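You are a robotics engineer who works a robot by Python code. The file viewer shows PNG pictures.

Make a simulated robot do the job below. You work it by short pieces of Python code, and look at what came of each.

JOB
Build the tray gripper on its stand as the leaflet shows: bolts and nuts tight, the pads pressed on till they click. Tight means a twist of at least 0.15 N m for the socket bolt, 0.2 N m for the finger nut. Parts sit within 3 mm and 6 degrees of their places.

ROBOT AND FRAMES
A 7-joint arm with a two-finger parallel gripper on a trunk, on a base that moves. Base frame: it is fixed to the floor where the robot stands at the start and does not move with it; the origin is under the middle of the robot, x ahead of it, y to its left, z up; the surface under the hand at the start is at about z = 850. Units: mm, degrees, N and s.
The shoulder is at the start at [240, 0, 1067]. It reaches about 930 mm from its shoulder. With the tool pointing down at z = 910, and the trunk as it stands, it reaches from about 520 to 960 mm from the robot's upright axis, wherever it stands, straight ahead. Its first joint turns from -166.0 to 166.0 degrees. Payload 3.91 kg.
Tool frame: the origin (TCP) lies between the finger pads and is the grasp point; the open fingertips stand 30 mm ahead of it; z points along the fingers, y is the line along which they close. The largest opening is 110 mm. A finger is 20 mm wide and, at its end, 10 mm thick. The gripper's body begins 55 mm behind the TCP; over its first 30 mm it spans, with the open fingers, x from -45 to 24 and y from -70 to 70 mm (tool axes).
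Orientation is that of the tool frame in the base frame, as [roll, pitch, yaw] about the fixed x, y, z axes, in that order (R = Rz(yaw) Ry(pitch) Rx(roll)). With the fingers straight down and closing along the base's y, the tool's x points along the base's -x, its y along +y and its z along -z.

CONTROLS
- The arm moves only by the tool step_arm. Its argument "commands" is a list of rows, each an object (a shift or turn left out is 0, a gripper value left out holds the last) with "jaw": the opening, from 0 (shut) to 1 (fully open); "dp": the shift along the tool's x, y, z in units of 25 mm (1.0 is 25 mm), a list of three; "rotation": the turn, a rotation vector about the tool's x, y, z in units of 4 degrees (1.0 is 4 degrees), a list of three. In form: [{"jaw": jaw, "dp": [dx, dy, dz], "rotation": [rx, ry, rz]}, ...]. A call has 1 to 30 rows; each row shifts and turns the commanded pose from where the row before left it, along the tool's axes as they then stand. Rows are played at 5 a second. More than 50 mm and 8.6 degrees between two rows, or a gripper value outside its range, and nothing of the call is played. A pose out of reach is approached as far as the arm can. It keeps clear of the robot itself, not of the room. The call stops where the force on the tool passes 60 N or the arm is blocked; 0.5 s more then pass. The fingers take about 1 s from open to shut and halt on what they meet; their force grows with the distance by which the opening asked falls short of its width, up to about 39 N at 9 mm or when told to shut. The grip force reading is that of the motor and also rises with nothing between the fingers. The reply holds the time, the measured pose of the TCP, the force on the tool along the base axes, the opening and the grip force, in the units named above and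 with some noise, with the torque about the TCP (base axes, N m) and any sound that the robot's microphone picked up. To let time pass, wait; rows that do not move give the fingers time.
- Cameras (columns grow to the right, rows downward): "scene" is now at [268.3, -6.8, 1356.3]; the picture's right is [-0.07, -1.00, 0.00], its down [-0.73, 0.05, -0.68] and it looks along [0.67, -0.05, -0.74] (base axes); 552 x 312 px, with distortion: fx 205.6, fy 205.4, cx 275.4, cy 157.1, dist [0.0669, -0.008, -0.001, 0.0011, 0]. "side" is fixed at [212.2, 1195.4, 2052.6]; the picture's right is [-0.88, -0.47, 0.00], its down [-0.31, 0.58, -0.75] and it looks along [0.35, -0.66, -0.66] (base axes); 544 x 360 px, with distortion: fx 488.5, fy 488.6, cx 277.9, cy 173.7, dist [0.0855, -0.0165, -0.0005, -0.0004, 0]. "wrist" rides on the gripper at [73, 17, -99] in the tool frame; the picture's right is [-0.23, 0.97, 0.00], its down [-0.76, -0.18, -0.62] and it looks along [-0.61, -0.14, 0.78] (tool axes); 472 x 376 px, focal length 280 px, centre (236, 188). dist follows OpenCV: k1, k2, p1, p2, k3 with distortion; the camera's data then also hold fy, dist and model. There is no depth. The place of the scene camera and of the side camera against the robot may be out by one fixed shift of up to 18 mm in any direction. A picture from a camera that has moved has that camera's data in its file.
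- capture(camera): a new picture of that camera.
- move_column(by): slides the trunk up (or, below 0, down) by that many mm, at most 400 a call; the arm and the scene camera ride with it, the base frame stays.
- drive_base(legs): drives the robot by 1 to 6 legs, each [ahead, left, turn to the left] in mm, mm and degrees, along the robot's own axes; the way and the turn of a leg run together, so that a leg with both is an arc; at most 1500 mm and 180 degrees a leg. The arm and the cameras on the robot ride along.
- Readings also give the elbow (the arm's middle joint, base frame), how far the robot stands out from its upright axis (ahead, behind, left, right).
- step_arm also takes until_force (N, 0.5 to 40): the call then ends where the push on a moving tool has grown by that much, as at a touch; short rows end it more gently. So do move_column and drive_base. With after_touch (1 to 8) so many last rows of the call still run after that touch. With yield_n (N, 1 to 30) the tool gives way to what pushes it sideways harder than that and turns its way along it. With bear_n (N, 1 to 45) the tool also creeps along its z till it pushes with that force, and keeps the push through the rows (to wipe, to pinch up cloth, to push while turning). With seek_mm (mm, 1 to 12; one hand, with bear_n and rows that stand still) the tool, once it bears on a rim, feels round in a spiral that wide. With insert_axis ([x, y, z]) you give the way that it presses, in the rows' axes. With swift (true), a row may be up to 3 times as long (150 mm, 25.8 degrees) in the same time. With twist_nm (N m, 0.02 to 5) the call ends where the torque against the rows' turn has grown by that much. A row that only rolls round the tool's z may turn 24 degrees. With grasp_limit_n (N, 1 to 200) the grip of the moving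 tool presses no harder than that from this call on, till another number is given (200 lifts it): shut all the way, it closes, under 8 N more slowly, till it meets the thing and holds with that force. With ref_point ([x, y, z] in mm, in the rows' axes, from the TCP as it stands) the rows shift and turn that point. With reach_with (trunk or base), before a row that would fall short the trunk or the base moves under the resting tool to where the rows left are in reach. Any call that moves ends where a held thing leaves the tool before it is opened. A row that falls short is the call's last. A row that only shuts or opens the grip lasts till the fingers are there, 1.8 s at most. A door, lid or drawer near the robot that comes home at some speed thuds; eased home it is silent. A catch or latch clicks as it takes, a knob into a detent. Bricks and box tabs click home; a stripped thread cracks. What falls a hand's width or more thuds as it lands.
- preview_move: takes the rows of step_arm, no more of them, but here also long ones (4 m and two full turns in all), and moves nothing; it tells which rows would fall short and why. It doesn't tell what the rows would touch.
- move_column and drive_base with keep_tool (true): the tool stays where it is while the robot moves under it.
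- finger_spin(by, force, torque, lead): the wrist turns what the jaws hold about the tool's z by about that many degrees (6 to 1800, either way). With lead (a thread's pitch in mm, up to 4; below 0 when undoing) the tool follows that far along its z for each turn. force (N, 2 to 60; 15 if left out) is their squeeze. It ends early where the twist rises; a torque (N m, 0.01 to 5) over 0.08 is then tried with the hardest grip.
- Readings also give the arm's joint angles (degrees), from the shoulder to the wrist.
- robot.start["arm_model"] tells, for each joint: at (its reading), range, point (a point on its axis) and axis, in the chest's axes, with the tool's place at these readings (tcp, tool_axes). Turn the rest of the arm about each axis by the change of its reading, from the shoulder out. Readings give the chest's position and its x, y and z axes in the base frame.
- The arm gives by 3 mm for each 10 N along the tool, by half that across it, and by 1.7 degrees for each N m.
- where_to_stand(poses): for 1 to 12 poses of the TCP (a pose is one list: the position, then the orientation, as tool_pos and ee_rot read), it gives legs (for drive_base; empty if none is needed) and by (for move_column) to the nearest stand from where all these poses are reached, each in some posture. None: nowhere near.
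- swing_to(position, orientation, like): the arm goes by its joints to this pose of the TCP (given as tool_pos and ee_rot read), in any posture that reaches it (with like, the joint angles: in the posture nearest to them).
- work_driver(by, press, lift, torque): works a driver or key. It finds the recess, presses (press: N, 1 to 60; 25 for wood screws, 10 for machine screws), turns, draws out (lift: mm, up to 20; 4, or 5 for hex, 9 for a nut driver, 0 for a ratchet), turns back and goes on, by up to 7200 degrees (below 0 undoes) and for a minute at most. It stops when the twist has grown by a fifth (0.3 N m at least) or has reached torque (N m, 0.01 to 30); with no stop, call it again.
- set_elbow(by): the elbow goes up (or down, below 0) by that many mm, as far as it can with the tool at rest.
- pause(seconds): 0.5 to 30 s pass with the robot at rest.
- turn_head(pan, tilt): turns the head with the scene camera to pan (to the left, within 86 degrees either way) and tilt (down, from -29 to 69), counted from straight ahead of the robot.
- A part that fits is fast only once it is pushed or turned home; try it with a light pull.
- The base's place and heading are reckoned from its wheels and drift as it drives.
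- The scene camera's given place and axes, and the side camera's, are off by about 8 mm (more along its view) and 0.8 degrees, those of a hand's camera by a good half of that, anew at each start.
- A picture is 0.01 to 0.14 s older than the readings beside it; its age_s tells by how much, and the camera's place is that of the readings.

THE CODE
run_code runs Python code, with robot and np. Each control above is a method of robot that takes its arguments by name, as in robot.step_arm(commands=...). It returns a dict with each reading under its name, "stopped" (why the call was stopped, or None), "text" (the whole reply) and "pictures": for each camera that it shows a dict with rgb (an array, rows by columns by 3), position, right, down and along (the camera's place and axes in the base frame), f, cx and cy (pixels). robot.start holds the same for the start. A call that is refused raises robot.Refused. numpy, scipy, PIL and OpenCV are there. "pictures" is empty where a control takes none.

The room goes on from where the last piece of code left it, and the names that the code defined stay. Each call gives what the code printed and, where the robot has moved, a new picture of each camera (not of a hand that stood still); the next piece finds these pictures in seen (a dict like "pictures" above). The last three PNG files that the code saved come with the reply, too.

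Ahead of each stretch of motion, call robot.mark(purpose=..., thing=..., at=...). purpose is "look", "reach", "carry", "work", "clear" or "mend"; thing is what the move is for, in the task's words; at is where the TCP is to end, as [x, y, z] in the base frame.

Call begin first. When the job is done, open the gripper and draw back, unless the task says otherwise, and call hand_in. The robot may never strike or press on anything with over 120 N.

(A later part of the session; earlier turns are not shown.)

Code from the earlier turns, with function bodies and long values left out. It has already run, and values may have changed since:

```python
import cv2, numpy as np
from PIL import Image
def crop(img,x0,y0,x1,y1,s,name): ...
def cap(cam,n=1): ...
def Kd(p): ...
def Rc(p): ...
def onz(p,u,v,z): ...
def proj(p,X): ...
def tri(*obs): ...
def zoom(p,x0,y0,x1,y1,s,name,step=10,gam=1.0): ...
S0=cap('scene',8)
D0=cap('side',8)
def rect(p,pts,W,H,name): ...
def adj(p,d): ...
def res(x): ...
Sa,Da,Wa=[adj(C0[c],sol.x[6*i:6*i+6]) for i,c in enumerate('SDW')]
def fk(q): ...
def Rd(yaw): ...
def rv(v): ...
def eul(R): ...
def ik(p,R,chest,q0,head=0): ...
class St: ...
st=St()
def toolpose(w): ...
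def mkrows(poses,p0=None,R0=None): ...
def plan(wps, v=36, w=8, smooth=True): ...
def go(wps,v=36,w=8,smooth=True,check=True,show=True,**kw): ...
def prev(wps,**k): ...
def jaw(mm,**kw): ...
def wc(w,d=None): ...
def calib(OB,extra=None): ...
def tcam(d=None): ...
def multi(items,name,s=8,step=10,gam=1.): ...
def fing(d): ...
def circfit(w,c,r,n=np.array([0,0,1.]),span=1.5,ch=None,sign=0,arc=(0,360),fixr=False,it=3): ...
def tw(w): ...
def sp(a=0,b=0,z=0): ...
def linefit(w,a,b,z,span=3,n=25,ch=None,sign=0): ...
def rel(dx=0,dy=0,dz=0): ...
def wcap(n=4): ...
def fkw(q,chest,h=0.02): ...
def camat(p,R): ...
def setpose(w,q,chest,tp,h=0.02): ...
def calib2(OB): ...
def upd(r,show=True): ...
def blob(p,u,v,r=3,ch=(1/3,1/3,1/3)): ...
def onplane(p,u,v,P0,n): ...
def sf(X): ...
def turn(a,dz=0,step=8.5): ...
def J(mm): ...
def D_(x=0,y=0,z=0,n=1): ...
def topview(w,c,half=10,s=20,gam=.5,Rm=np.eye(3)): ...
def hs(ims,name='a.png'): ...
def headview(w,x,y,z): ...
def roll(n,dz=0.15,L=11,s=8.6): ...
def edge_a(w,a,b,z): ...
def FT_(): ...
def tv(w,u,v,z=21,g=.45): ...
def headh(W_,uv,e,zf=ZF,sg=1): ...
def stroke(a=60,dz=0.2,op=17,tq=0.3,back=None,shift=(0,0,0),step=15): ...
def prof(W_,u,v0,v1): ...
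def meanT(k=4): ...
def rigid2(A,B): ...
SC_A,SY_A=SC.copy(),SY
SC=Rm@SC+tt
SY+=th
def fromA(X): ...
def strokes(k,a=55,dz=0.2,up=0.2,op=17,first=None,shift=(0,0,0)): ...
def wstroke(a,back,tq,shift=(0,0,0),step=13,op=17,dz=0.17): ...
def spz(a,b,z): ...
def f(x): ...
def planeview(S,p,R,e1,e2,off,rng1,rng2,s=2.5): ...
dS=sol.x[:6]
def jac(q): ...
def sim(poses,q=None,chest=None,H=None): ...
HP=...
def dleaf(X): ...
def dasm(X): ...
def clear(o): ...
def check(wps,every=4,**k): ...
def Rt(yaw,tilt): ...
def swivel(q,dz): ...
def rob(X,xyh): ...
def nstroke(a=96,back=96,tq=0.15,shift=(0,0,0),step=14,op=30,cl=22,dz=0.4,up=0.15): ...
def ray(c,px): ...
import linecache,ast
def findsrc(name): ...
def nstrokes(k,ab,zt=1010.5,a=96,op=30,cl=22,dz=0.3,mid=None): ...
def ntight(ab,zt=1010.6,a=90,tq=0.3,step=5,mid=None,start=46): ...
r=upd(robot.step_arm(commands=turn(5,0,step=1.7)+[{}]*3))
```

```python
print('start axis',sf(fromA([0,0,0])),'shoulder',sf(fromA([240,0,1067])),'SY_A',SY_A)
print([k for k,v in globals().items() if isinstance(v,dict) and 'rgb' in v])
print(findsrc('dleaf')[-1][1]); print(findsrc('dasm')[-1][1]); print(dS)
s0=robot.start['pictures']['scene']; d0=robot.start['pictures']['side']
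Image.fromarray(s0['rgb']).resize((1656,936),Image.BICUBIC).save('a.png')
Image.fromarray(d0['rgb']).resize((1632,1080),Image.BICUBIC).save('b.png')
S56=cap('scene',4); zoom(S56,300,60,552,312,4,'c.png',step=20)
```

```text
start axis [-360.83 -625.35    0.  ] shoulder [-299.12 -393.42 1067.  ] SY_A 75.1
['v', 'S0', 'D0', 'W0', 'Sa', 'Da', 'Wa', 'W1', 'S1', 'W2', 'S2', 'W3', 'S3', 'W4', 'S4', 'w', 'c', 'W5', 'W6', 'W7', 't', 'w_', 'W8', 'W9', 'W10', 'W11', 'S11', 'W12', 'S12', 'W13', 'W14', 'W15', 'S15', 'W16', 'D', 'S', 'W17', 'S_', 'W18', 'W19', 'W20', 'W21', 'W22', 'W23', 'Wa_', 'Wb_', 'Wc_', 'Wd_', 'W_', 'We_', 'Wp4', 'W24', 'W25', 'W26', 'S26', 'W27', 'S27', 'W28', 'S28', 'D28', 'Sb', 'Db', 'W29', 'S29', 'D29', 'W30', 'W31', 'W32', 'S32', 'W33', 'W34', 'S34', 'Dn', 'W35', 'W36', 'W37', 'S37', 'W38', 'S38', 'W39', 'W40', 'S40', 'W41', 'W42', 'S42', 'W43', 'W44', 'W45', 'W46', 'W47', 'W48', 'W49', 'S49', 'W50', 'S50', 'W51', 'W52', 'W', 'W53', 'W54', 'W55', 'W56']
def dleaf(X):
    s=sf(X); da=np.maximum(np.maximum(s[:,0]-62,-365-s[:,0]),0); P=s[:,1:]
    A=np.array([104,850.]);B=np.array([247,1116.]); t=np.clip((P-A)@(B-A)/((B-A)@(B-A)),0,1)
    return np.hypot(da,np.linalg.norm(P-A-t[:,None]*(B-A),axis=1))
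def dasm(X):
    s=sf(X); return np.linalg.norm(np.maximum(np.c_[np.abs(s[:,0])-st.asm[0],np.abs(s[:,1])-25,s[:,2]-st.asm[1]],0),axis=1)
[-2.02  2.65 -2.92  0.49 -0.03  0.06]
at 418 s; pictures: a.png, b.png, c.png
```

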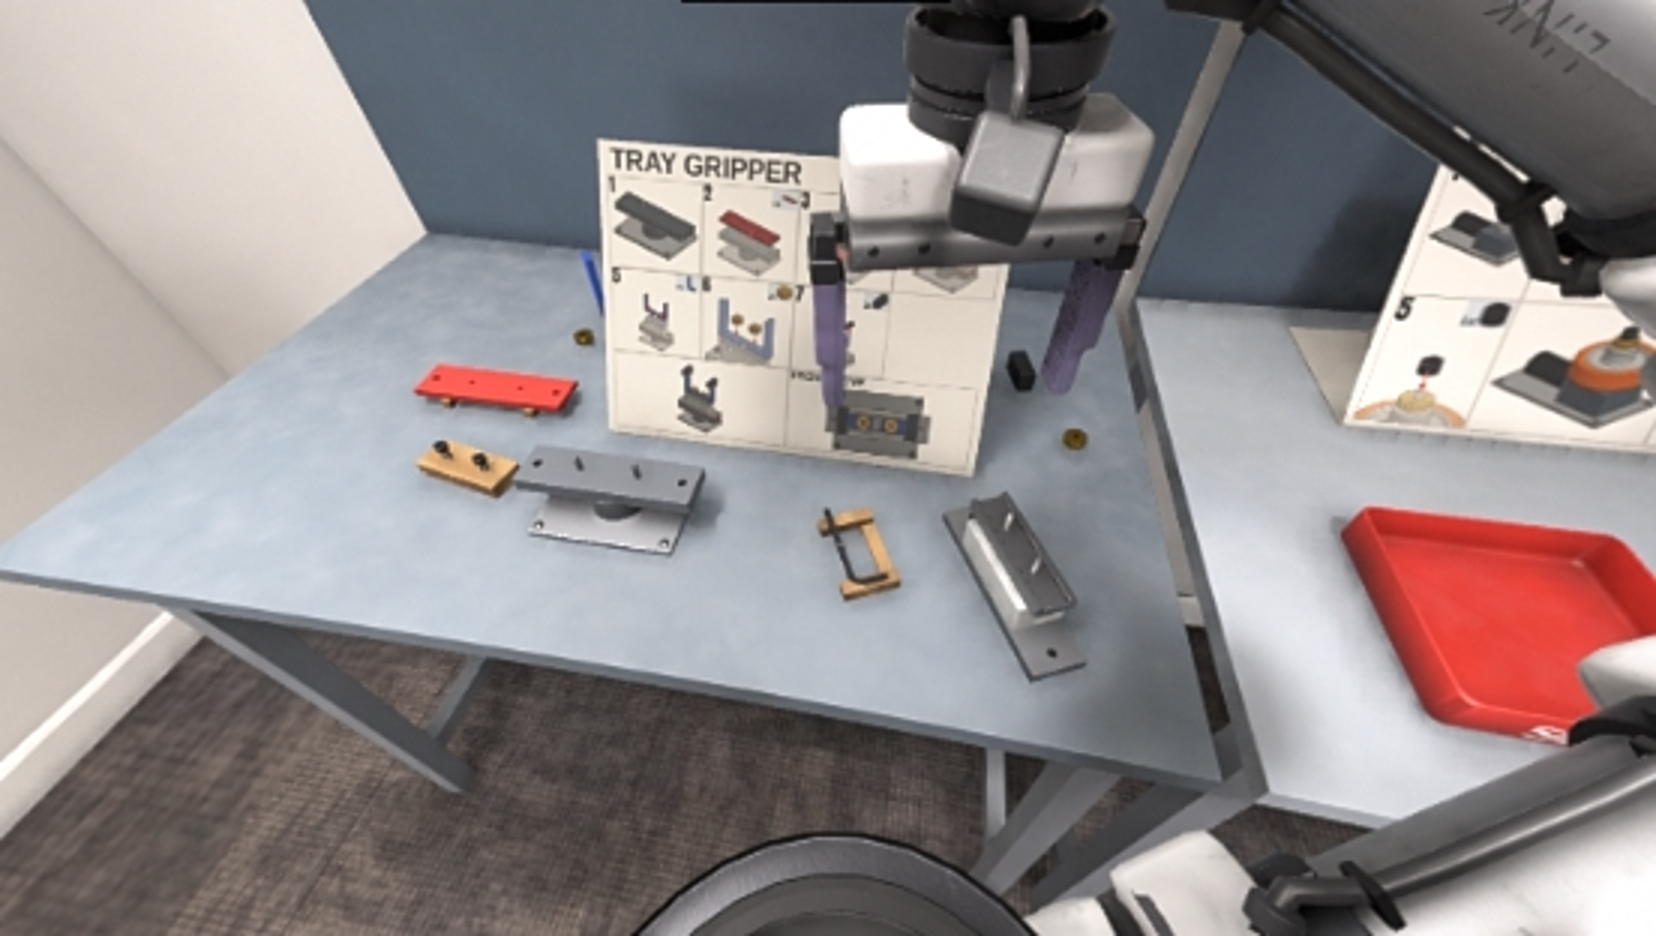

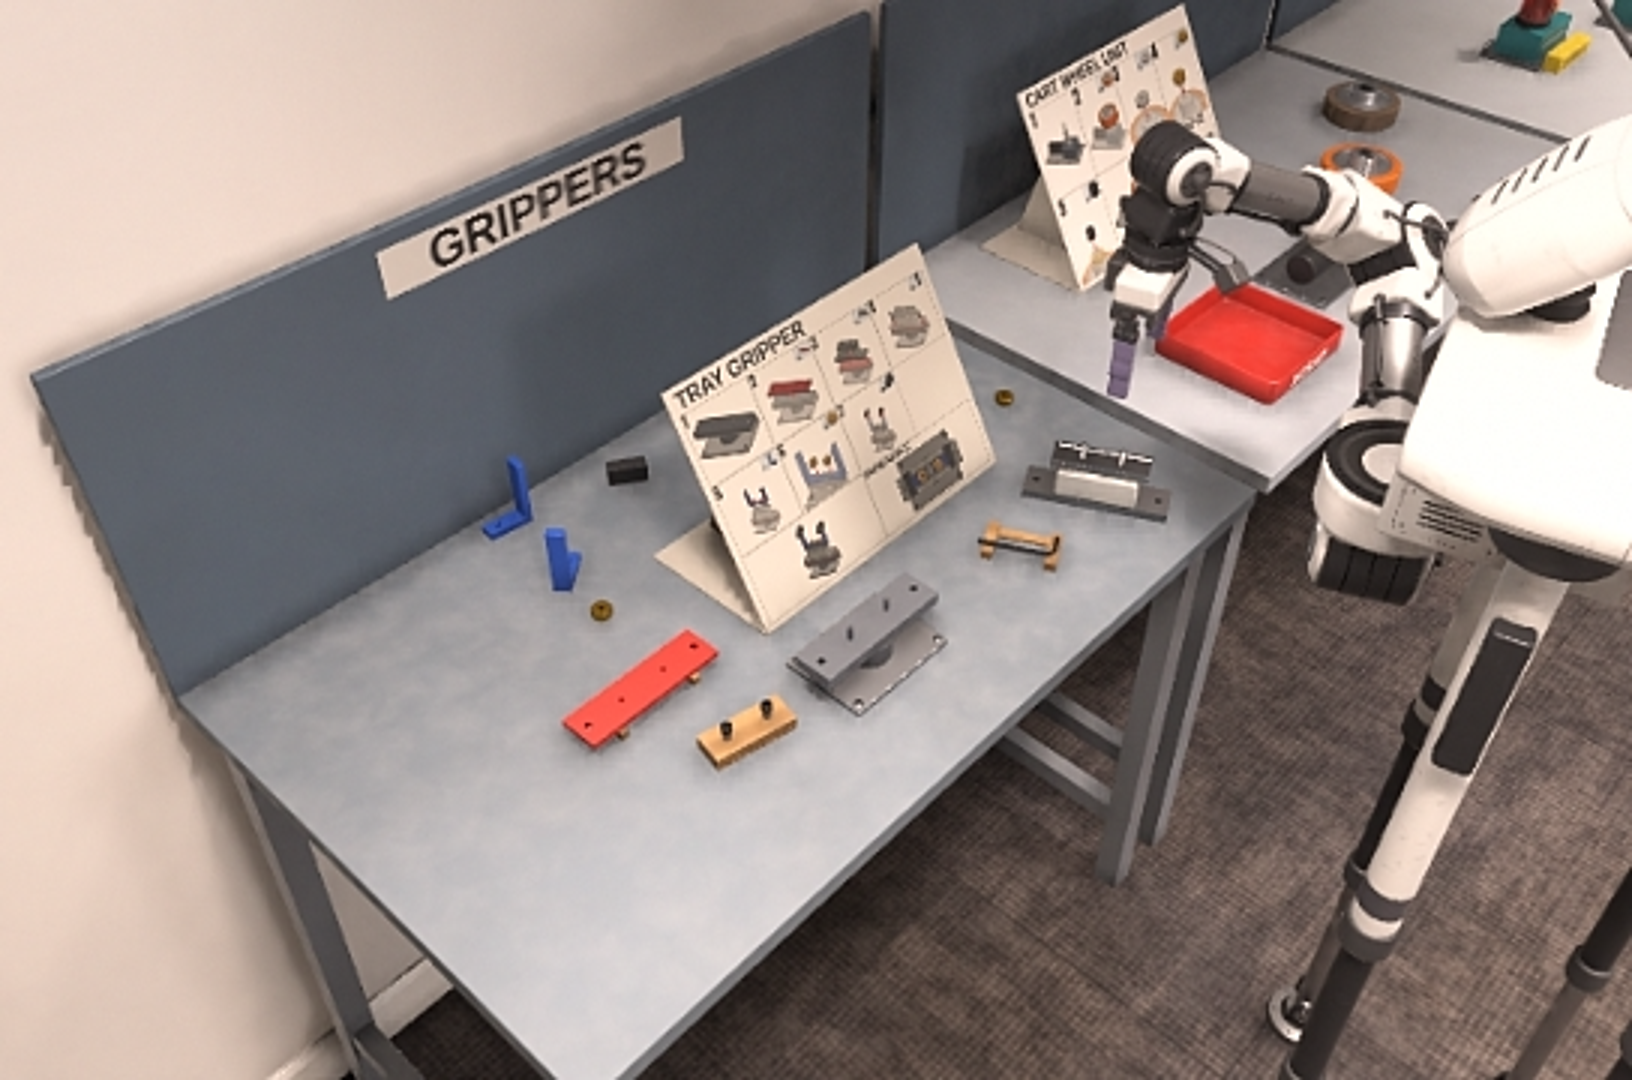

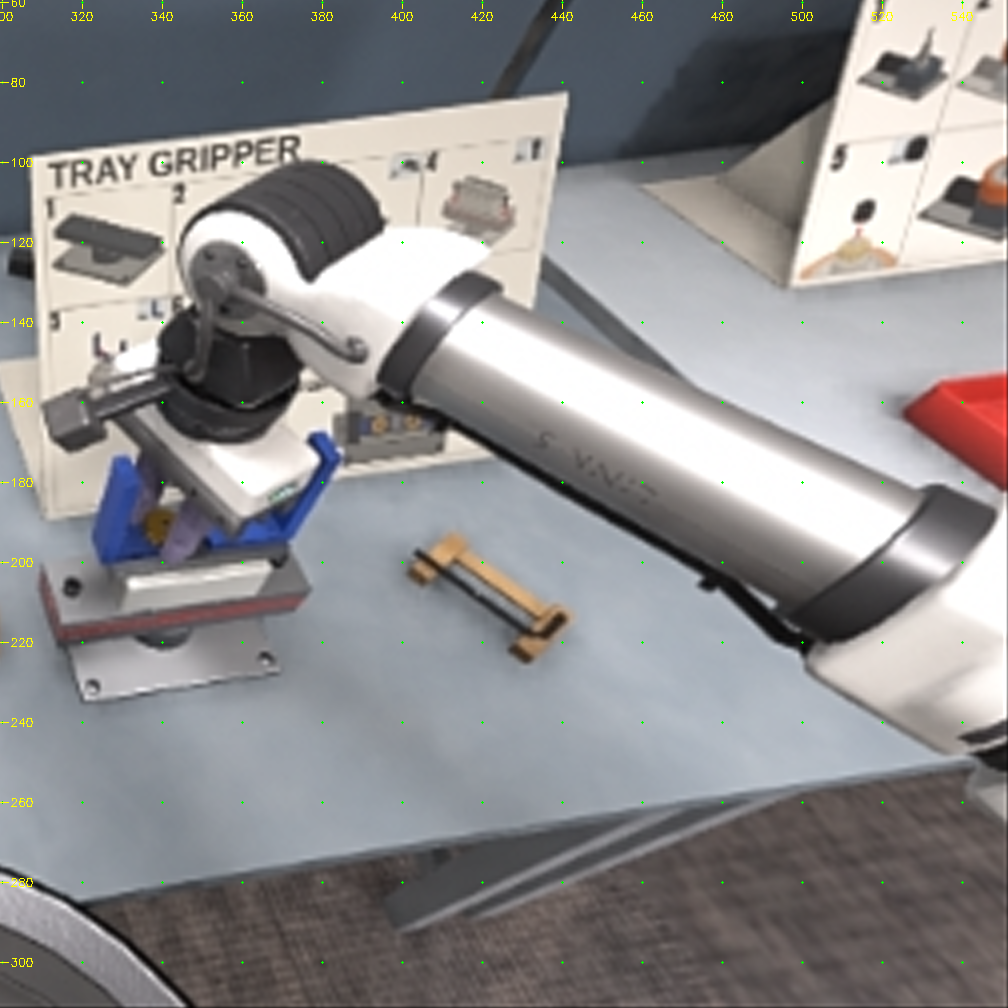

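```python
SA=adj(Sa,dS); S5=adj(S56,dS)
print(Sa['position'],S0['position'])
zoom(Sa,320,105,370,160,16,'a.png',step=5,gam=0.55)
print('leaf BR',sf(fromA(onz(SA,324.3,157.8,850))), 'BL',sf(fromA(onz(SA,203,143,850))))
nrm=Rd(SY)@np.array([0,266,143.]); nrm/=np.linalg.norm(nrm)
print('TR',sf(onplane(S5,441.5,82.5,spz(0,104,850),nrm)),'TL',sf(onplane(S5,307.5,98.5,spz(0,104,850),nrm)),sf(onz(S5,441.5,82.5,1116)),sf(onz(S5,307.5,98.5,1116)))
print('leg R',sf(onz(S5,399,292,0)),sf(onz(S5,395,285,0)),sf(fromA(onz(D0,372,294.5,0))))
print('nut',sf(fromA([745.5,-312.8,861])))
```

```text
[ 266.28   -4.15 1353.38] [ 268.3   -6.8 1356.3]
leaf BR [-355.27  104.67  850.  ] BL [ 66.84 100.66 850.  ]
TR [-350.18  249.11 1119.93] TL [  60.26  247.87 1117.62] [-357.13  255.23 1116.  ] [  59.41  250.38 1116.  ]
leg R [-500.14 -121.34    0.  ] [-497.24  -86.84    0.  ] [-503.13  -94.7     0.  ]
nut [-471.42  175.52  861.  ]
at 418 s; pictures: a.png
```

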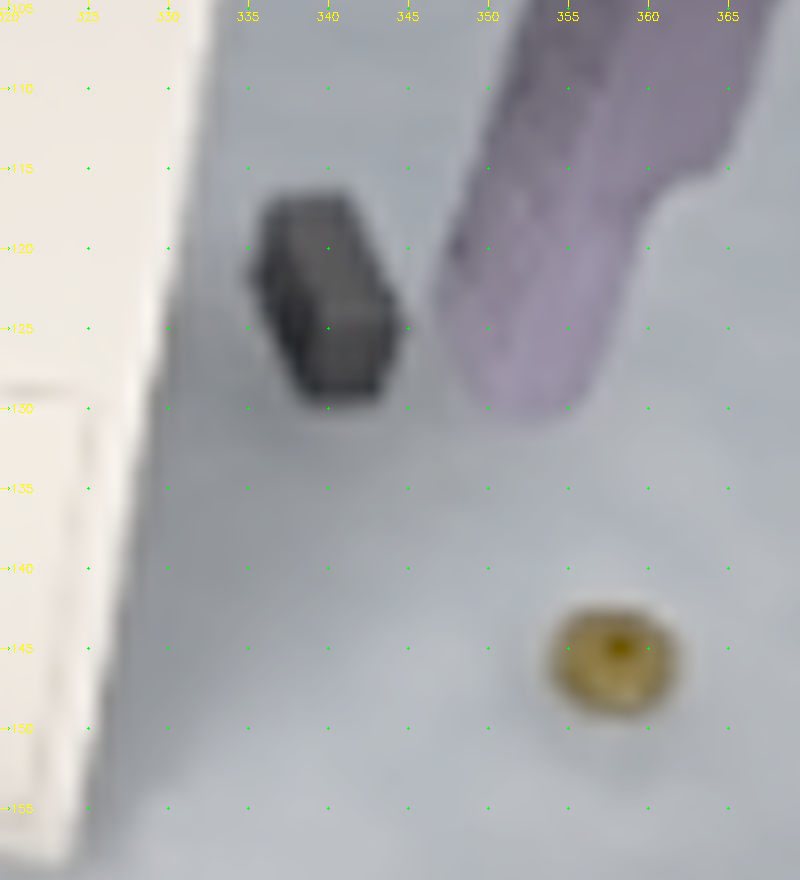

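```python
C=np.array([sf(fromA(onz(Sa,u,v,875))) for u,v in [(336.3,116.8),(341.2,116.5),(344.6,123.7),(339.4,124.1)]]); print(C.round(1),C.mean(0))
d=(C[0]+C[1]-C[2]-C[3])/2; print(d,np.linalg.norm(d),np.degrees(np.arctan2(d[0],d[1])))
print('nut',sf(fromA(onz(Sa,358.2,145,863))),'leaf BR',sf(fromA(onz(Sa,324.3,157.8,850))), 'BL',sf(fromA(onz(Sa,203,143,850))))
def dleaf(X):
    s=sf(X); da=np.maximum(np.maximum(s[:,0]-62,-360-s[:,0]),0); P=s[:,1:]
    A=np.array([104,850.]);B=np.array([249,1118.]); t=np.clip((P-A)@(B-A)/((B-A)@(B-A)),0,1)
    return np.hypot(da,np.linalg.norm(P-A-t[:,None]*(B-A),axis=1))
print(HP.min(0),HP.max(0),len(HP))
print('axis now',sf(np.r_[st.r['robot x, y, heading'][:2],0]))
```

```text
[[-395.7  309.5  875. ]
 [-413.7  314.4  875. ]
 [-425.1  272.2  875. ]
 [-406.7  266.7  875. ]] [-410.31  290.7   875.  ]
[11.19 42.44  0.  ] 43.88878825997749 14.778110567563836
nut [-469.38  179.35  863.  ] leaf BR [-362.52  112.2   850.  ] BL [ 60.68 105.23 850.  ]
[ -48.  -66. -135.] [100.  66.  30.] 54
axis now [ 265.76 -530.27    0.  ]
at 418 s; pictures: none, as the robot has not moved
```

```python
def base(a,b,hs=0,z=1165):
    # robot axis at stand coords (a,b); hs = heading to the left of +b
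    head=SY-90+hs; H=rv([0,0,head]); X=spz(a,b,z); return X+H@np.array([140,0,0]),H,head
padL=np.array([1094.9,48.8,0]); print(sf(padL))
q0=np.array(st.r['joint angles'])
for (a,b,hs) in [(-190,-410,0),(-100,-410,0),(0,-410,0),(100,-410,0),(-190,-450,0),(-60,-450,0)]:
    ch,H,head=base(a,b,hs)
    for yaw,tilt in [(42.5+180,0),(42.5,0),(42.5+90,0)]:
        p=np.r_[padL[:2],885];R=Rt(yaw,tilt)
        q,e,el=ik(p,R,ch,np.array([40,110,-120,70,-40,100,-100.]),head)
        out=[]
        qq=swivel(q,400)
        for dz in (0,-40,-80):
            q2=swivel(qq,dz) if dz else qq
            o=sim([(p,R)],q=q2,chest=ch,H=H)[0]; out.append((int(o[1][3][2]),clear(o)[:3].round(0).tolist()))
        print((a,b,hs),yaw,tilt,e,qq.round(0),out)
```

```text
[-15.05 425.44   0.  ]
(-190, -410, 0) 222.5 0 45.5 [  21.   93. -105.   82.  -90.   75. -172.] [(1071, [-50.0, 115.0, 5.0]), (988, [-50.0, 112.0, 6.0]), (988, [-50.0, 112.0, 6.0])]
(-190, -410, 0) 42.5 0 0.0 [   2.  114. -147.   72.  -39.   53.  -20.] [(1283, [56.0, 153.0, -21.0]), (1243, [41.0, 153.0, -21.0]), (1203, [10.0, 153.0, -21.0])]
(-190, -410, 0) 132.5 0 0.0 [   2.  114. -147.   72.  -39.   53. -110.] [(1283, [56.0, 138.0, 9.0]), (1243, [41.0, 138.0, 9.0]), (1202, [10.0, 138.0, 9.0])]
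(-100, -410, 0) 222.5 0 63.1 [  31.   97. -109.   90.  -90.   70. -172.] [(1081, [-47.0, 69.0, 57.0]), (1342, [-40.0, 51.0, 91.0]), (1342, [-40.0, 51.0, 91.0])]
(-100, -410, 0) 42.5 0 0.0 [  12.  116. -147.   77.  -40.   51.  -27.] [(1297, [57.0, 153.0, -21.0]), (1257, [41.0, 153.0, -21.0]), (1217, [17.0, 153.0, -21.0])]
(-100, -410, 0) 132.5 0 0.0 [  12.  116. -147.   77.  -39.   51. -117.] [(1297, [57.0, 138.0, 9.0]), (1257, [41.0, 138.0, 9.0]), (1217, [18.0, 138.0, 9.0])]
(0, -410, 0) 222.5 0 89.4 [  39.  104. -117.   97.  -90.   61. -172.] [(1341, [-14.0, 11.0, 113.0]), (808, [184.0, 360.0, 566.0]), (808, [184.0, 360.0, 566.0])]
(0, -410, 0) 42.5 0 0.0 [  22.  117. -147.   79.  -40.   50.  -36.] [(1301, [53.0, 153.0, -21.0]), (1261, [34.0, 153.0, -21.0]), (1221, [12.0, 153.0, -21.0])]
(0, -410, 0) 132.5 0 0.0 [  22.  117. -147.   79.  -40.   50. -126.] [(1301, [53.0, 138.0, 9.0]), (1261, [34.0, 138.0, 9.0]), (1221, [12.0, 138.0, 9.0])]
(100, -410, 0) 222.5 0 118.0 [  41.  115. -133.  101.  -90.   43. -172.] [(1283, [56.0, 49.0, 39.0]), (811, [278.0, 569.0, 604.0]), (811, [278.0, 569.0, 604.0])]
(100, -410, 0) 42.5 0 0.0 [  31.  116. -147.   76.  -39.   51.  -46.] [(1294, [44.0, 153.0, -21.0]), (1253, [23.0, 153.0, -21.0]), (1213, [1.0, 153.0, -21.0])]
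(100, -410, 0) 132.5 0 0.0 [  31.  116. -147.   76.  -39.   51. -136.] [(1294, [44.0, 138.0, 9.0]), (1253, [23.0, 138.0, 9.0]), (1213, [1.0, 138.0, 9.0])]
(-190, -450, 0) 222.5 0 67.4 [  18.   93. -106.   77.  -90.   73. -172.] [(1240, [37.0, 123.0, -25.0]), (1341, [-45.0, 6.0, 172.0]), (1341, [-45.0, 6.0, 172.0])]
(-190, -450, 0) 42.5 0 0.0 [   0.  108. -147.   58.  -37.   59.  -26.] [(1249, [33.0, 153.0, -21.0]), (1209, [14.0, 153.0, -21.0]), (1169, [-19.0, 153.0, -21.0])]
(-190, -450, 0) 132.5 0 0.0 [   0.  108. -147.   58.  -37.   59. -116.] [(1249, [33.0, 138.0, 9.0]), (1209, [14.0, 138.0, 9.0]), (1169, [-19.0, 138.0, 9.0])]
(-60, -450, 0) 222.5 0 91.7 [  31.  100. -114.   87.  -90.   65. -172.] [(1267, [27.0, 66.0, 39.0]), (876, [38.0, 189.0, 419.0]), (876, [38.0, 189.0, 419.0])]
(-60, -450, 0) 42.5 0 0.0 [  14.  112. -147.   66.  -38.   56.  -34.] [(1270, [38.0, 153.0, -21.0]), (1229, [18.0, 153.0, -21.0]), (1189, [-6.0, 153.0, -21.0])]
(-60, -450, 0) 132.5 0 0.0 [  13.  112. -147.   66.  -38.   56. -125.] [(1270, [38.0, 138.0, 9.0]), (1229, [18.0, 138.0, 9.0]), (1189, [-6.0, 138.0, 9.0])]
at 418 s; pictures: none, as the robot has not moved
```

```python
for (a,b,hs) in [(-190,-500,0),(-260,-500,0),(-260,-500,-15),(-330,-520,0),(-330,-520,-12)]:
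    ch,H,head=base(a,b,hs); print((a,b,hs),'shoulder',sf(ch+H@[100,0,0]).round(0))
    for nm,p,R in [('padR',spz(-411,286,887),Rd(SY+105)),('nutR',spz(-471,175,883),Rd(SY+60)),('stud',spz(-24,0,1011),Rd(SY+48)),('stud',spz(-24,0,1011),Rd(SY-48)),('upR',spz(-60,0,1100),Rd(SY+90))]:
        q,e,el=ik(p,R,ch,np.array([60,100,-100,90,-60,80,-100.]),head)
        out=[]
        for ze in (1260,1210,1160):
            q2=swivel(q,ze-el[2])
            o=sim([(p,R)],q=q2,chest=ch,H=H)[0]; out.append((int(o[1][3][2]),clear(o)[:2].round(0).tolist()))
            if ze==1210: qq=q2
        print('  ',nm,e,qq.round(0),out)
```

```text
(-190, -500, 0) shoulder [-190. -260. 1165.]
   padR 14.2 [  63.   90. -101.   84.  -90.   79. -172.] [(1235, [46.0, 53.0]), (1235, [46.0, 53.0]), (1235, [46.0, 53.0])]
   nutR 0.0 [  79.   99. -109.   98.  -84.   70. -133.] [(1260, [69.0, 42.0]), (1209, [69.0, 42.0]), (1159, [69.0, 42.0])]
   stud 0.0 [ 38.  96. -82. 140. -80.  90. -36.] [(1258, [181.0, 128.0]), (1209, [164.0, 128.0]), (1158, [134.0, 128.0])]
   stud 0.0 [ 38.  96. -82. 140. -80.  90.  60.] [(1259, [181.0, 128.0]), (1208, [163.0, 128.0]), (1158, [134.0, 128.0])]
   upR 0.0 [ 42.  95. -64. 138. -67. 103. -80.] [(1258, [223.0, 187.0]), (1209, [183.0, 187.0]), (1159, [141.0, 187.0])]
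(-260, -500, 0) shoulder [-260. -260. 1165.]
   padR 0.0 [  56.   99. -111.   87.  -79.   70. -168.] [(1260, [16.0, 36.0]), (1211, [18.0, 36.0]), (1159, [19.0, 36.0])]
   nutR 0.0 [  76.   99. -108.  106.  -86.   70. -122.] [(1260, [69.0, 42.0]), (1209, [69.0, 42.0]), (1159, [69.0, 42.0])]
   stud 0.0 [ 25.  96. -84. 132. -81.  90. -30.] [(1258, [166.0, 128.0]), (1208, [131.0, 128.0]), (1158, [103.0, 128.0])]
   stud 0.0 [ 25.  96. -84. 132. -81.  90.  66.] [(1258, [167.0, 128.0]), (1209, [131.0, 128.0]), (1158, [103.0, 128.0])]
   upR 0.0 [ 28.  95. -67. 132. -70. 104. -73.] [(1259, [186.0, 187.0]), (1209, [143.0, 187.0]), (1159, [107.0, 187.0])]
(-260, -500, -15) shoulder [-322. -268. 1165.]
   padR 0.0 [  35.   99. -111.   88.  -79.   70. -160.] [(1260, [18.0, 36.0]), (1211, [20.0, 36.0]), (1158, [20.0, 36.0])]
   nutR 0.0 [  55.   99. -108.  109.  -87.   70. -113.] [(1260, [69.0, 42.0]), (1209, [69.0, 42.0]), (1159, [69.0, 42.0])]
   stud 0.0 [ -1.  96. -85. 123. -82.  90. -29.] [(1258, [161.0, 128.0]), (1208, [124.0, 128.0]), (1158, [97.0, 128.0])]
   stud 0.0 [ -1.  97. -85. 123. -82.  90.  67.] [(1259, [161.0, 128.0]), (1208, [124.0, 128.0]), (1159, [97.0, 128.0])]
   upR 0.0 [  3.  95. -69. 124. -74. 104. -71.] [(1259, [172.0, 187.0]), (1209, [132.0, 187.0]), (1159, [99.0, 187.0])]
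(-330, -520, 0) shoulder [-330. -280. 1165.]
   padR 0.0 [  48.   99. -112.   86.  -78.   70. -161.] [(1260, [18.0, 36.0]), (1210, [20.0, 36.0]), (1158, [20.0, 36.0])]
   nutR 0.0 [  68.   99. -108.  108.  -87.   70. -113.] [(1260, [69.0, 42.0]), (1208, [69.0, 42.0]), (1159, [69.0, 42.0])]
   stud 0.0 [ 13.  96. -86. 121. -82.  90. -30.] [(1258, [169.0, 128.0]), (1208, [134.0, 128.0]), (1159, [108.0, 128.0])]
   stud 0.0 [ 13.  97. -86. 121. -82.  90.  66.] [(1259, [170.0, 128.0]), (1209, [135.0, 128.0]), (1158, [107.0, 128.0])]
   upR 0.0 [ 17.  95. -70. 121. -75. 104. -73.] [(1258, [180.0, 187.0]), (1209, [141.0, 187.0]), (1159, [110.0, 187.0])]
(-330, -520, -12) shoulder [-380. -285. 1165.]
   padR 0.0 [  31.   99. -112.   85.  -78.   70. -156.] [(1260, [20.0, 36.0]), (1210, [20.0, 36.0]), (1158, [20.0, 36.0])]
   nutR 0.0 [  51.   99. -108.  109.  -87.   70. -106.] [(1260, [69.0, 42.0]), (1209, [69.0, 42.0]), (1159, [69.0, 42.0])]
   stud 0.0 [ -7.  97. -87. 112. -83.  90. -31.] [(1258, [171.0, 128.0]), (1208, [136.0, 128.0]), (1158, [110.0, 128.0])]
   stud 0.0 [ -7.  97. -87. 112. -82.  90.  65.] [(1258, [171.0, 128.0]), (1209, [137.0, 128.0]), (1158, [110.0, 128.0])]
   upR 0.0 [ -3.  95. -72. 114. -78. 104. -72.] [(1258, [178.0, 187.0]), (1208, [140.0, 187.0]), (1158, [111.0, 187.0])]
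at 418 s; pictures: none, as the robot has not moved
```

```python
P=spz(26,0,1118)
robot.mark(purpose='clear',thing='left finger nut',at=P.tolist())
rows=J(31); st.jaw=31
rows+=mkrows(plan([(spz(25,0,1060),None,None,25),(P,Rd(SY+30),None,30)]))
r=upd(robot.step_arm(commands=rows))
W57=wcap(4)
def legto(a,b,turn=0):
    x,y,h=st.r['robot x, y, heading']; d=rv([0,0,h]).T@(spz(a,b,0)-np.array([x,y,0])); return [float(d[0]),float(d[1]),turn], spz(a,b,0)-np.array([x,y,0])
print(legto(-300,-510), sf(st.p))
```

```text
t 421.1 p [ 696.32  206.22 1118.25] e [-179.84   -0.02  103.7 ] F [0.3, 0.7, 0.0] T [-0.02, -0.02, 0.06] w 31.5 g 0.0 stop None
   q [96.9, 103.7, -70.0, 124.9, -67.2, 98.0, -92.8] elb [342.1, 172.1, 1259.4] chest [382.5, 529.8, 1163.2]
([72.73095434890455, -561.4109515365311, 0], array([-135.21, -549.72,    0.  ])) [  27.31   -1.01 1118.25]
at 421 s; pictures: scene, wrist, side
```

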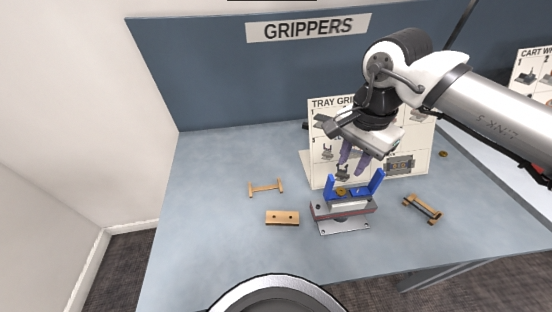

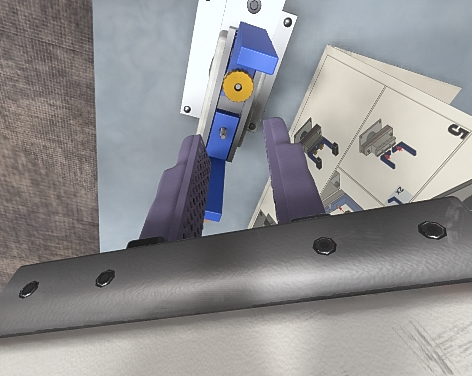

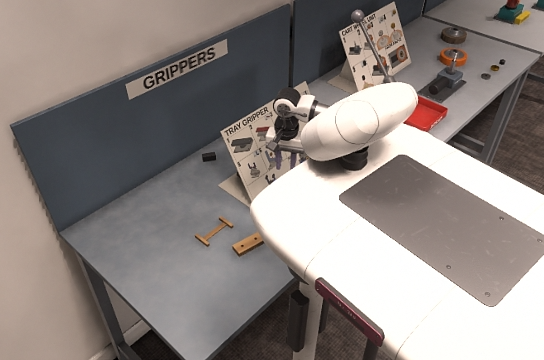

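```python
S57=cap('scene',4)
leg,dw=legto(-300,-510)
robot.mark(purpose='reach',thing='right finger nut',at=(st.p+dw).tolist())
r=upd(robot.drive_base(legs=[leg])); print(r['robot x, y, heading'],sf(st.p))
S58=cap('scene',4); W58=wcap(4)
Image.fromarray(S57['rgb']).resize((1656,936),Image.BICUBIC).save('a.png')
Image.fromarray(S58['rgb']).resize((1656,936),Image.BICUBIC).save('b.png')
```

```text
t 425.7 p [ 556.77 -340.45 1117.54] e [-179.89   -0.02  102.83] F [0.8, 0.1, -0.9] T [0.0, 0.0, -0.02] w 31.5 g 0.1 stop None
   q [97.0, 103.7, -70.1, 124.9, -67.2, 97.9, -92.7] elb [202.8, -369.5, 1259.0] chest [247.3, -13.7, 1163.0]
[119.7, 40.4, -21.6] [-536.69   14.35 1117.54]
at 426 s; pictures: scene, wrist, side, a.png, b.png
```

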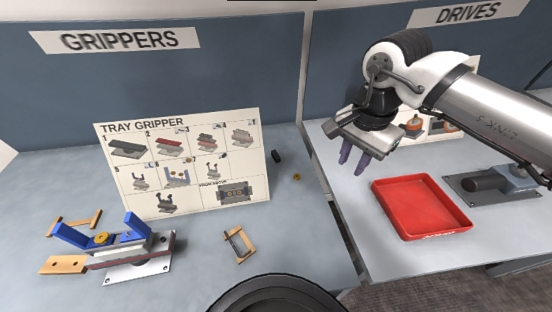

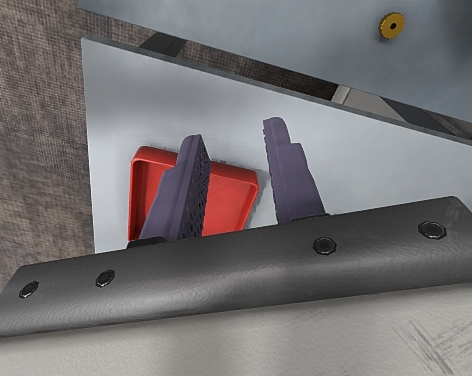

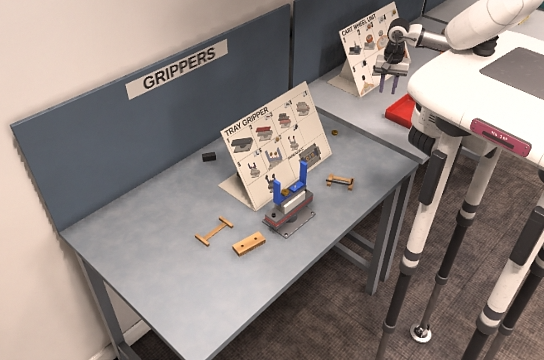

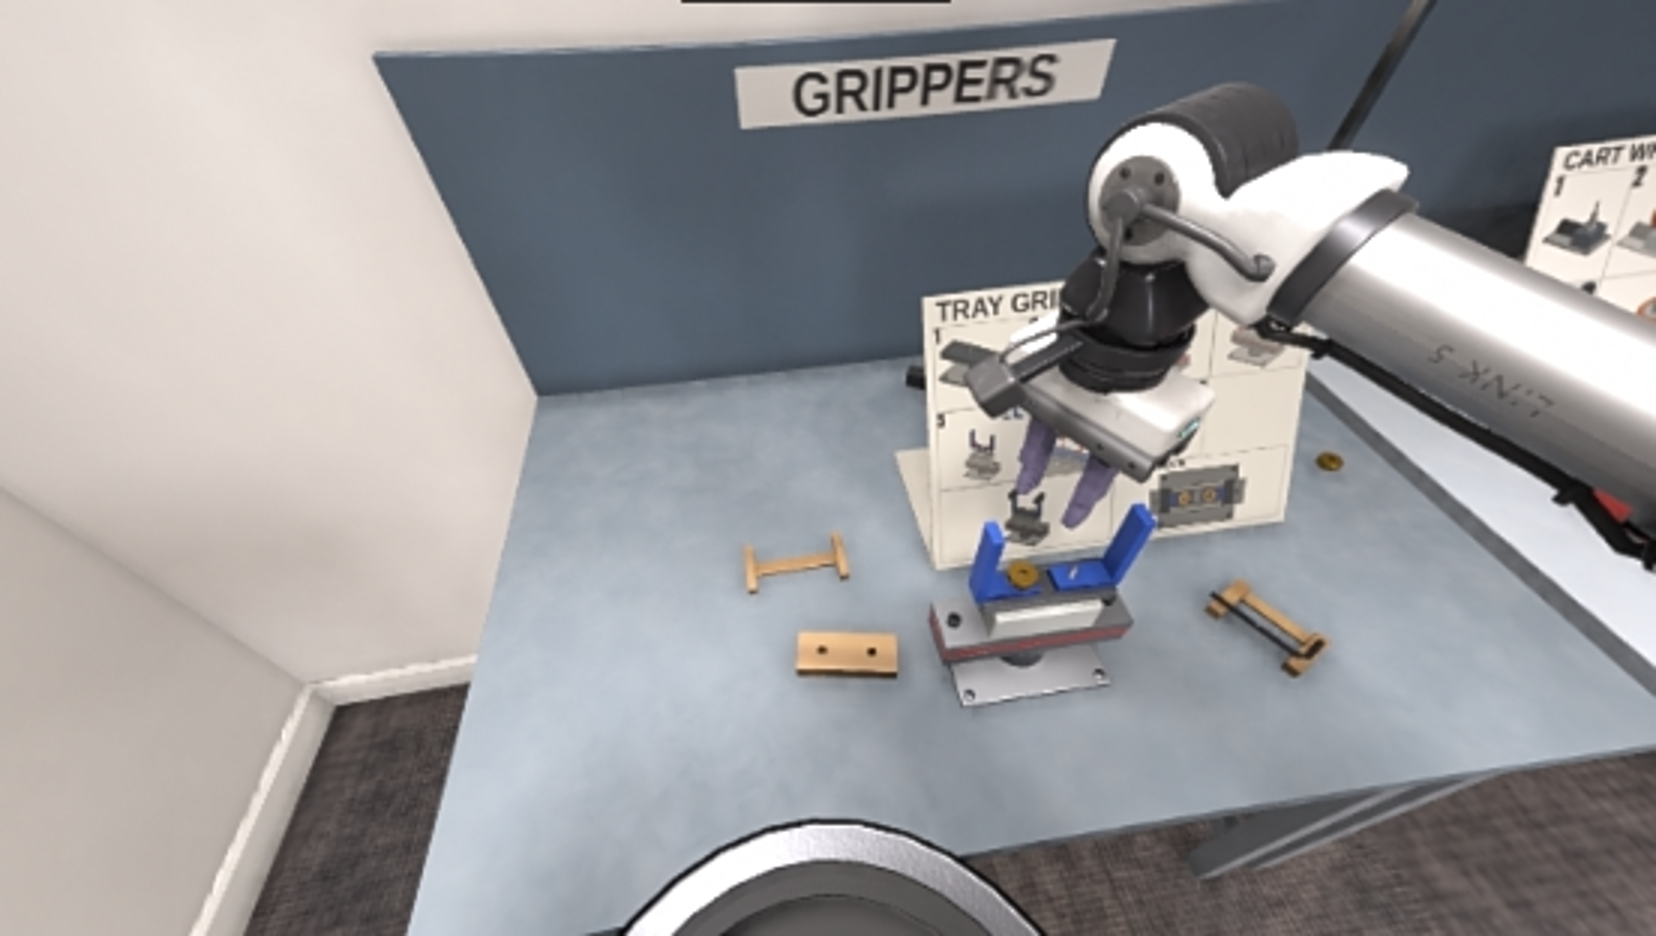

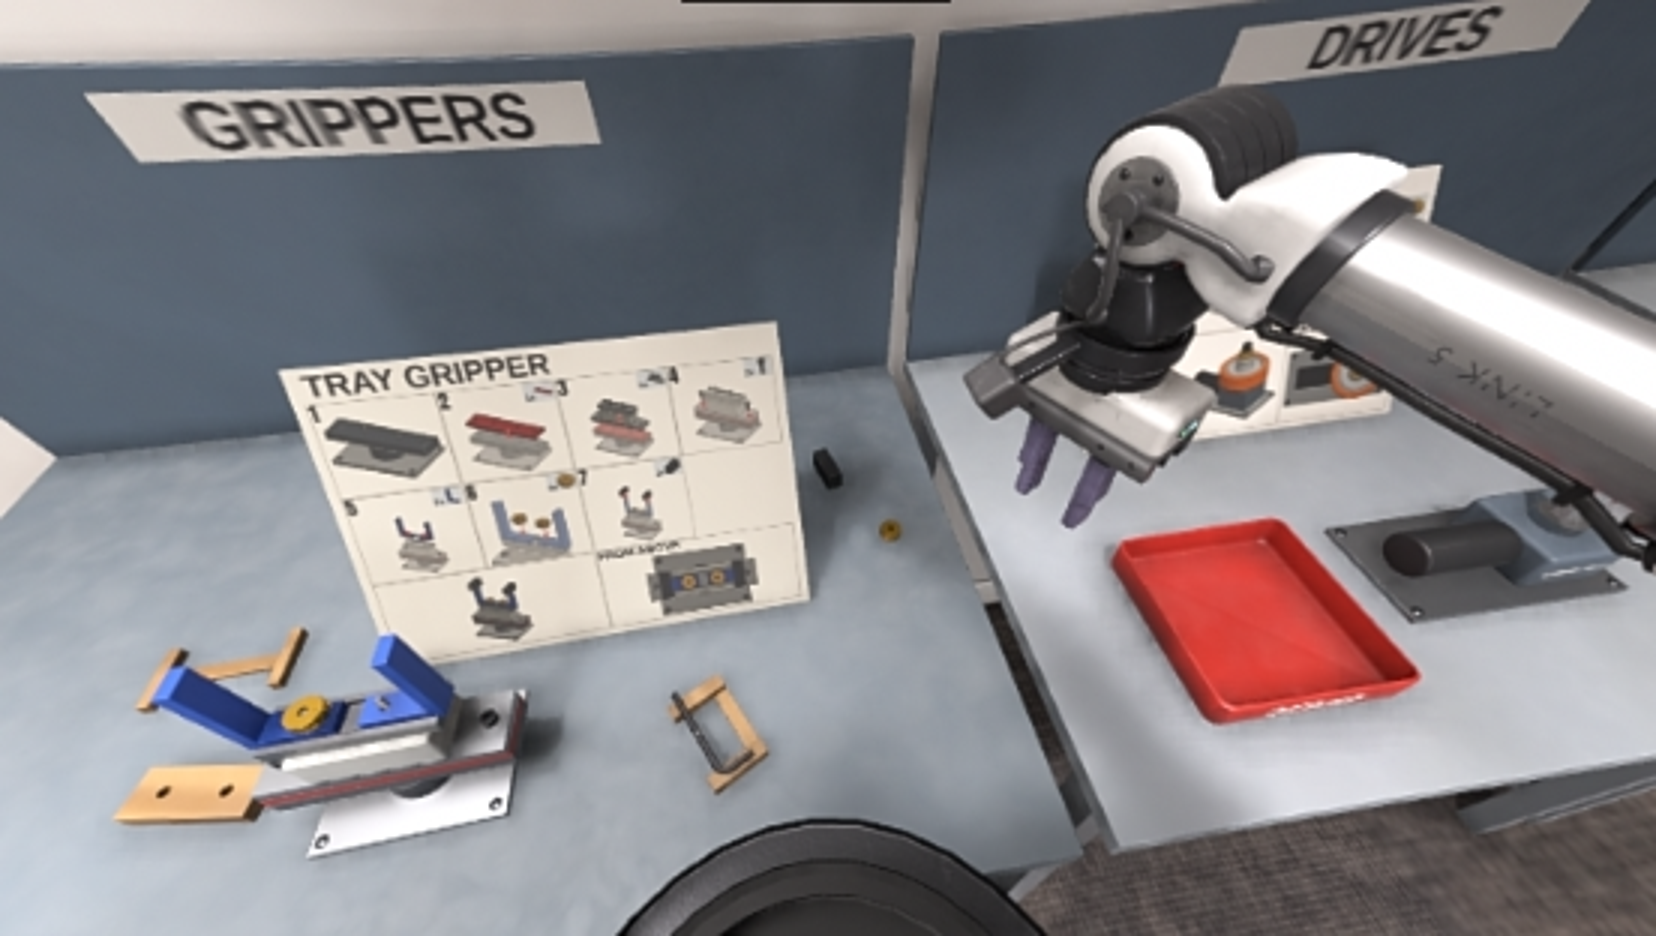

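```python
def sadj(S,h):
    H=rv([0,0,h]); return adj(S,np.r_[H@dS[:3],H@dS[3:]])
A_=sadj(S57,-21.2);B_=sadj(S58,-21.6)
f3=lambda x:(x+.5)/3-.5
F=[((1330,459),(891,528),863),((969,694),(322,841),858),((1100,675),(496,804),858),((822,650),(163,792),864),((872,651),(227,790),864),((1283,521),(808,600),850)]
PA=np.array([onz(A_,f3(a[0]),f3(a[1]),z) for a,b,z in F]);PB=np.array([onz(B_,f3(b[0]),f3(b[1]),z) for a,b,z in F])
print(sf(PA).round(1)); print(sf(PB).round(1))
th,Rm,t=rigid2(PA,PB)
SC_B,SY_B=SC.copy(),SY; padL_s=sf(padL)
SC=Rm@SC+t; SY=SY+th; print(SC,SY)
zoom(W58,370,5,415,50,14,'a.png',step=5)
X=onz(wc(W58),393,26,863); print(X,sf(X))
```

```text
[[-470.5  185.   863. ]
 [  65.2  -39.   858. ]
 [ -67.   -39.6  858. ]
 [ 199.4   25.5  864. ]
 [ 149.5   16.2  864. ]
 [-366.5  112.2  850. ]]
[[-470.4  181.6  863. ]
 [  65.7  -42.1  858. ]
 [ -65.9  -41.9  858. ]
 [ 202.6   22.   864. ]
 [ 152.8   12.9  864. ]
 [-359.1  110.1  850. ]]
th 0.07 res [[1.65, 2.29], [0.5, 1.9], [-0.31, 1.52], [0.01, -0.62], [-0.13, -0.71], [-1.72, -4.38]]
[687.57 182.97 896.5 ] 74.19393490222004
[ 728.83 -320.72  863.  ] [-473.4  176.9  863. ]
at 426 s; pictures: a.png
```

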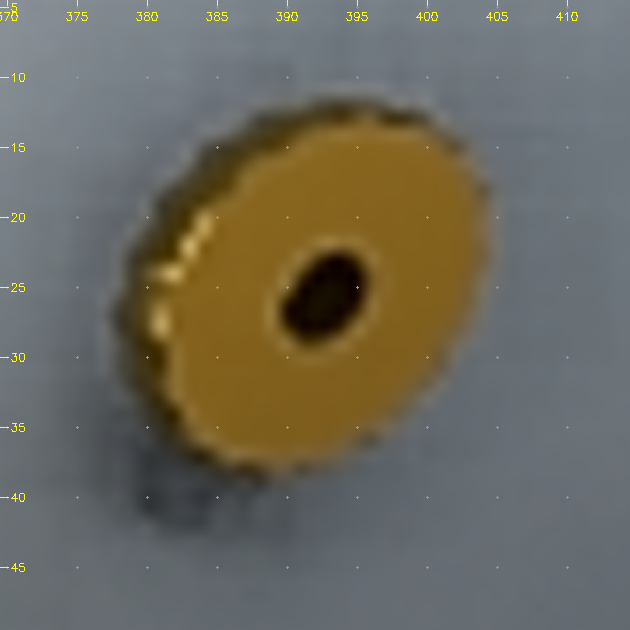

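```python
N2=onz(wc(W58),392.6,25.6,863)
R=Rd(SY+46); P=np.r_[N2[:2],918]
wps=[(np.r_[N2[:2],960],R,42),(P,R,42,28)]
o=check(wps)
robot.mark(purpose='reach',thing='right finger nut',at=[float(N2[0]),float(N2[1]),882])
go(wps)
W59=wcap(4); print(proj(wc(W59),N2)); zoom(W59,195,70,275,150,10,'a.png',step=10)
```

```text
0 [-536.   24. 1111.] [ 96. 103. -71. 125. -68.  97. -93.] elb [-667. -308. 1258.] clr [263. 218. 396. 313. 400.] 0.0
4 [-499.  115. 1021.] [ 79.  99. -85. 118. -80.  90. -95.] elb [-670. -203. 1221.] clr [145. 102. 308. 313. 344.] 0.0
8 [-473.  176.  926.] [  67.   92.  -96.  109.  -90.   84. -100.] elb [-654. -134. 1172.] clr [ 74.  49. 250. 313. 328.] 0.0
9 [-473.  176.  918.] [  67.   91.  -97.  109.  -91.   83. -100.] elb [-654. -134. 1168.] clr [ 74.  49. 250. 313. 328.] 0.0
min arm-leaf,hand-leaf,wall,arm-asm,hand-asm [ 74.  49. 250. 313. 328.]
t 428.2 p [ 727.62 -319.79  918.52] e [-179.84   -0.01  120.39] F [0.2, 0.0, 0.3] T [0.02, -0.02, -0.04] w 42.4 g 0.1 stop None
   q [67.2, 91.4, -96.9, 109.3, -91.0, 83.2, -100.1] elb [379.0, -413.1, 1167.1] chest [246.9, -13.4, 1163.1]
[[236.64 123.39]]
at 428 s; pictures: scene, wrist, side, a.png
```

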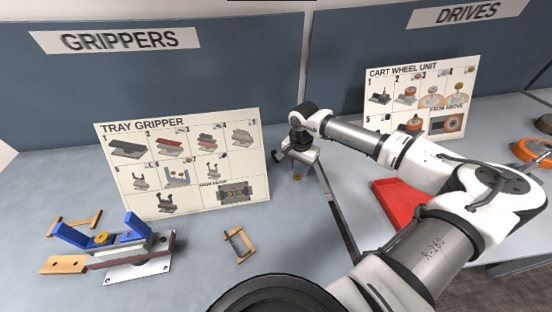

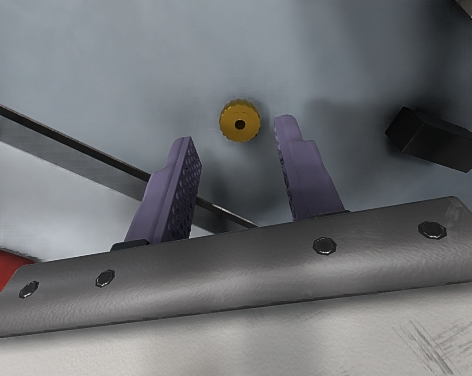

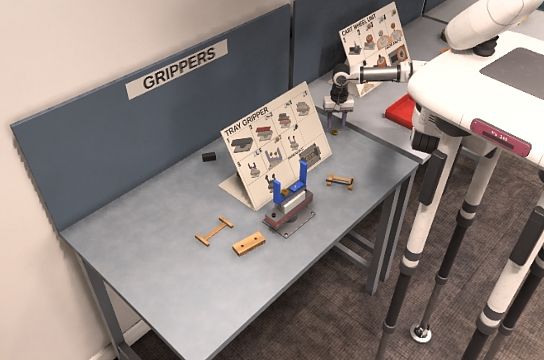

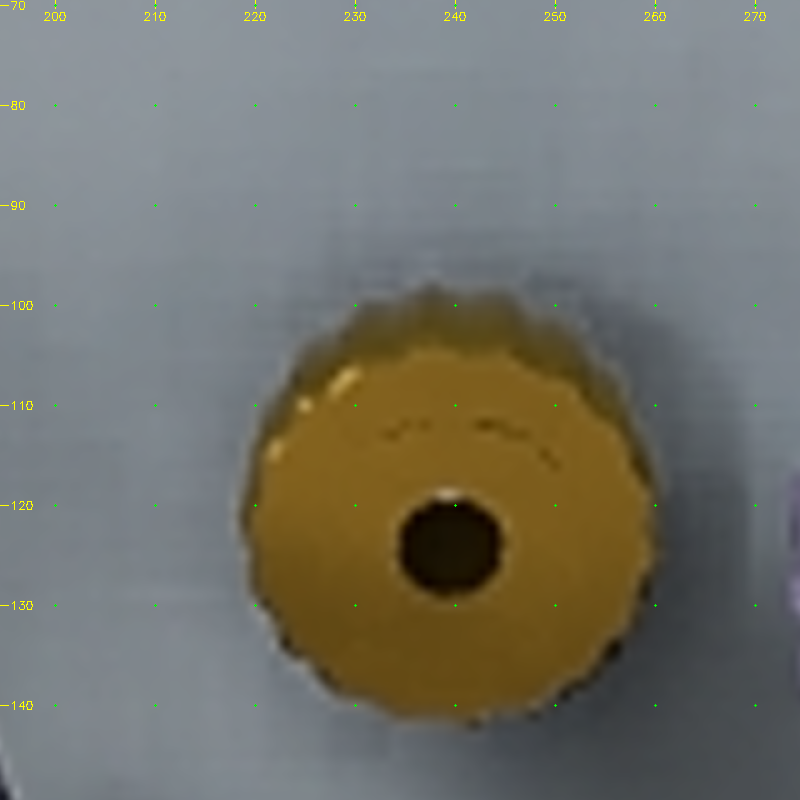

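```python
c=wc(W59); X=onz(c,239.6,124.1,863); print(X,(X-st.p)@st.R)
print(tri((c,239.6,124.1),(wc(W58),392.6,25.6)))
ks=[k for k in linecache.cache if k.startswith('code')]
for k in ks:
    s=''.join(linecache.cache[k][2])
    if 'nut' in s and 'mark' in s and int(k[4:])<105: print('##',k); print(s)
zoom(W59,375,90,472,185,9,'a.png',step=10,gam=0.5)
```

```text
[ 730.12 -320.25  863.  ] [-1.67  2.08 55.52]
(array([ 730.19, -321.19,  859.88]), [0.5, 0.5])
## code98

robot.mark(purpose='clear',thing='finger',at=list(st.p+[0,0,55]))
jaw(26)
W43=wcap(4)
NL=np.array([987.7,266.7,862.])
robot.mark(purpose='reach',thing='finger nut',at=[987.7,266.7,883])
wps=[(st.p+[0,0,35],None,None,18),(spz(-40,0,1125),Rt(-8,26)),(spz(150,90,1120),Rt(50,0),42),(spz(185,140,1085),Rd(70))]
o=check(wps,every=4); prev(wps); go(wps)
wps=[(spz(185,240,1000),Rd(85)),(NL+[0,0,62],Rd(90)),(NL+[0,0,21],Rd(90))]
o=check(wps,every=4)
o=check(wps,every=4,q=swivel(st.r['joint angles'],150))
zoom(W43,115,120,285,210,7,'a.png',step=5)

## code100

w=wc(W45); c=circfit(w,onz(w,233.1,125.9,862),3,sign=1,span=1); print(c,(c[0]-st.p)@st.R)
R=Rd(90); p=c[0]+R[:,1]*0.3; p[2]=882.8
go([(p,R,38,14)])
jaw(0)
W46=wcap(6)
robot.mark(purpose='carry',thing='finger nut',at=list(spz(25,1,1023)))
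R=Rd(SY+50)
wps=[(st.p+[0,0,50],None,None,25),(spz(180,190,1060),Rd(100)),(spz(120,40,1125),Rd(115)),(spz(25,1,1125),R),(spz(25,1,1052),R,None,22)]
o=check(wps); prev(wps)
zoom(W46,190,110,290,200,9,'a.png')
at 428 s; pictures: a.png
```

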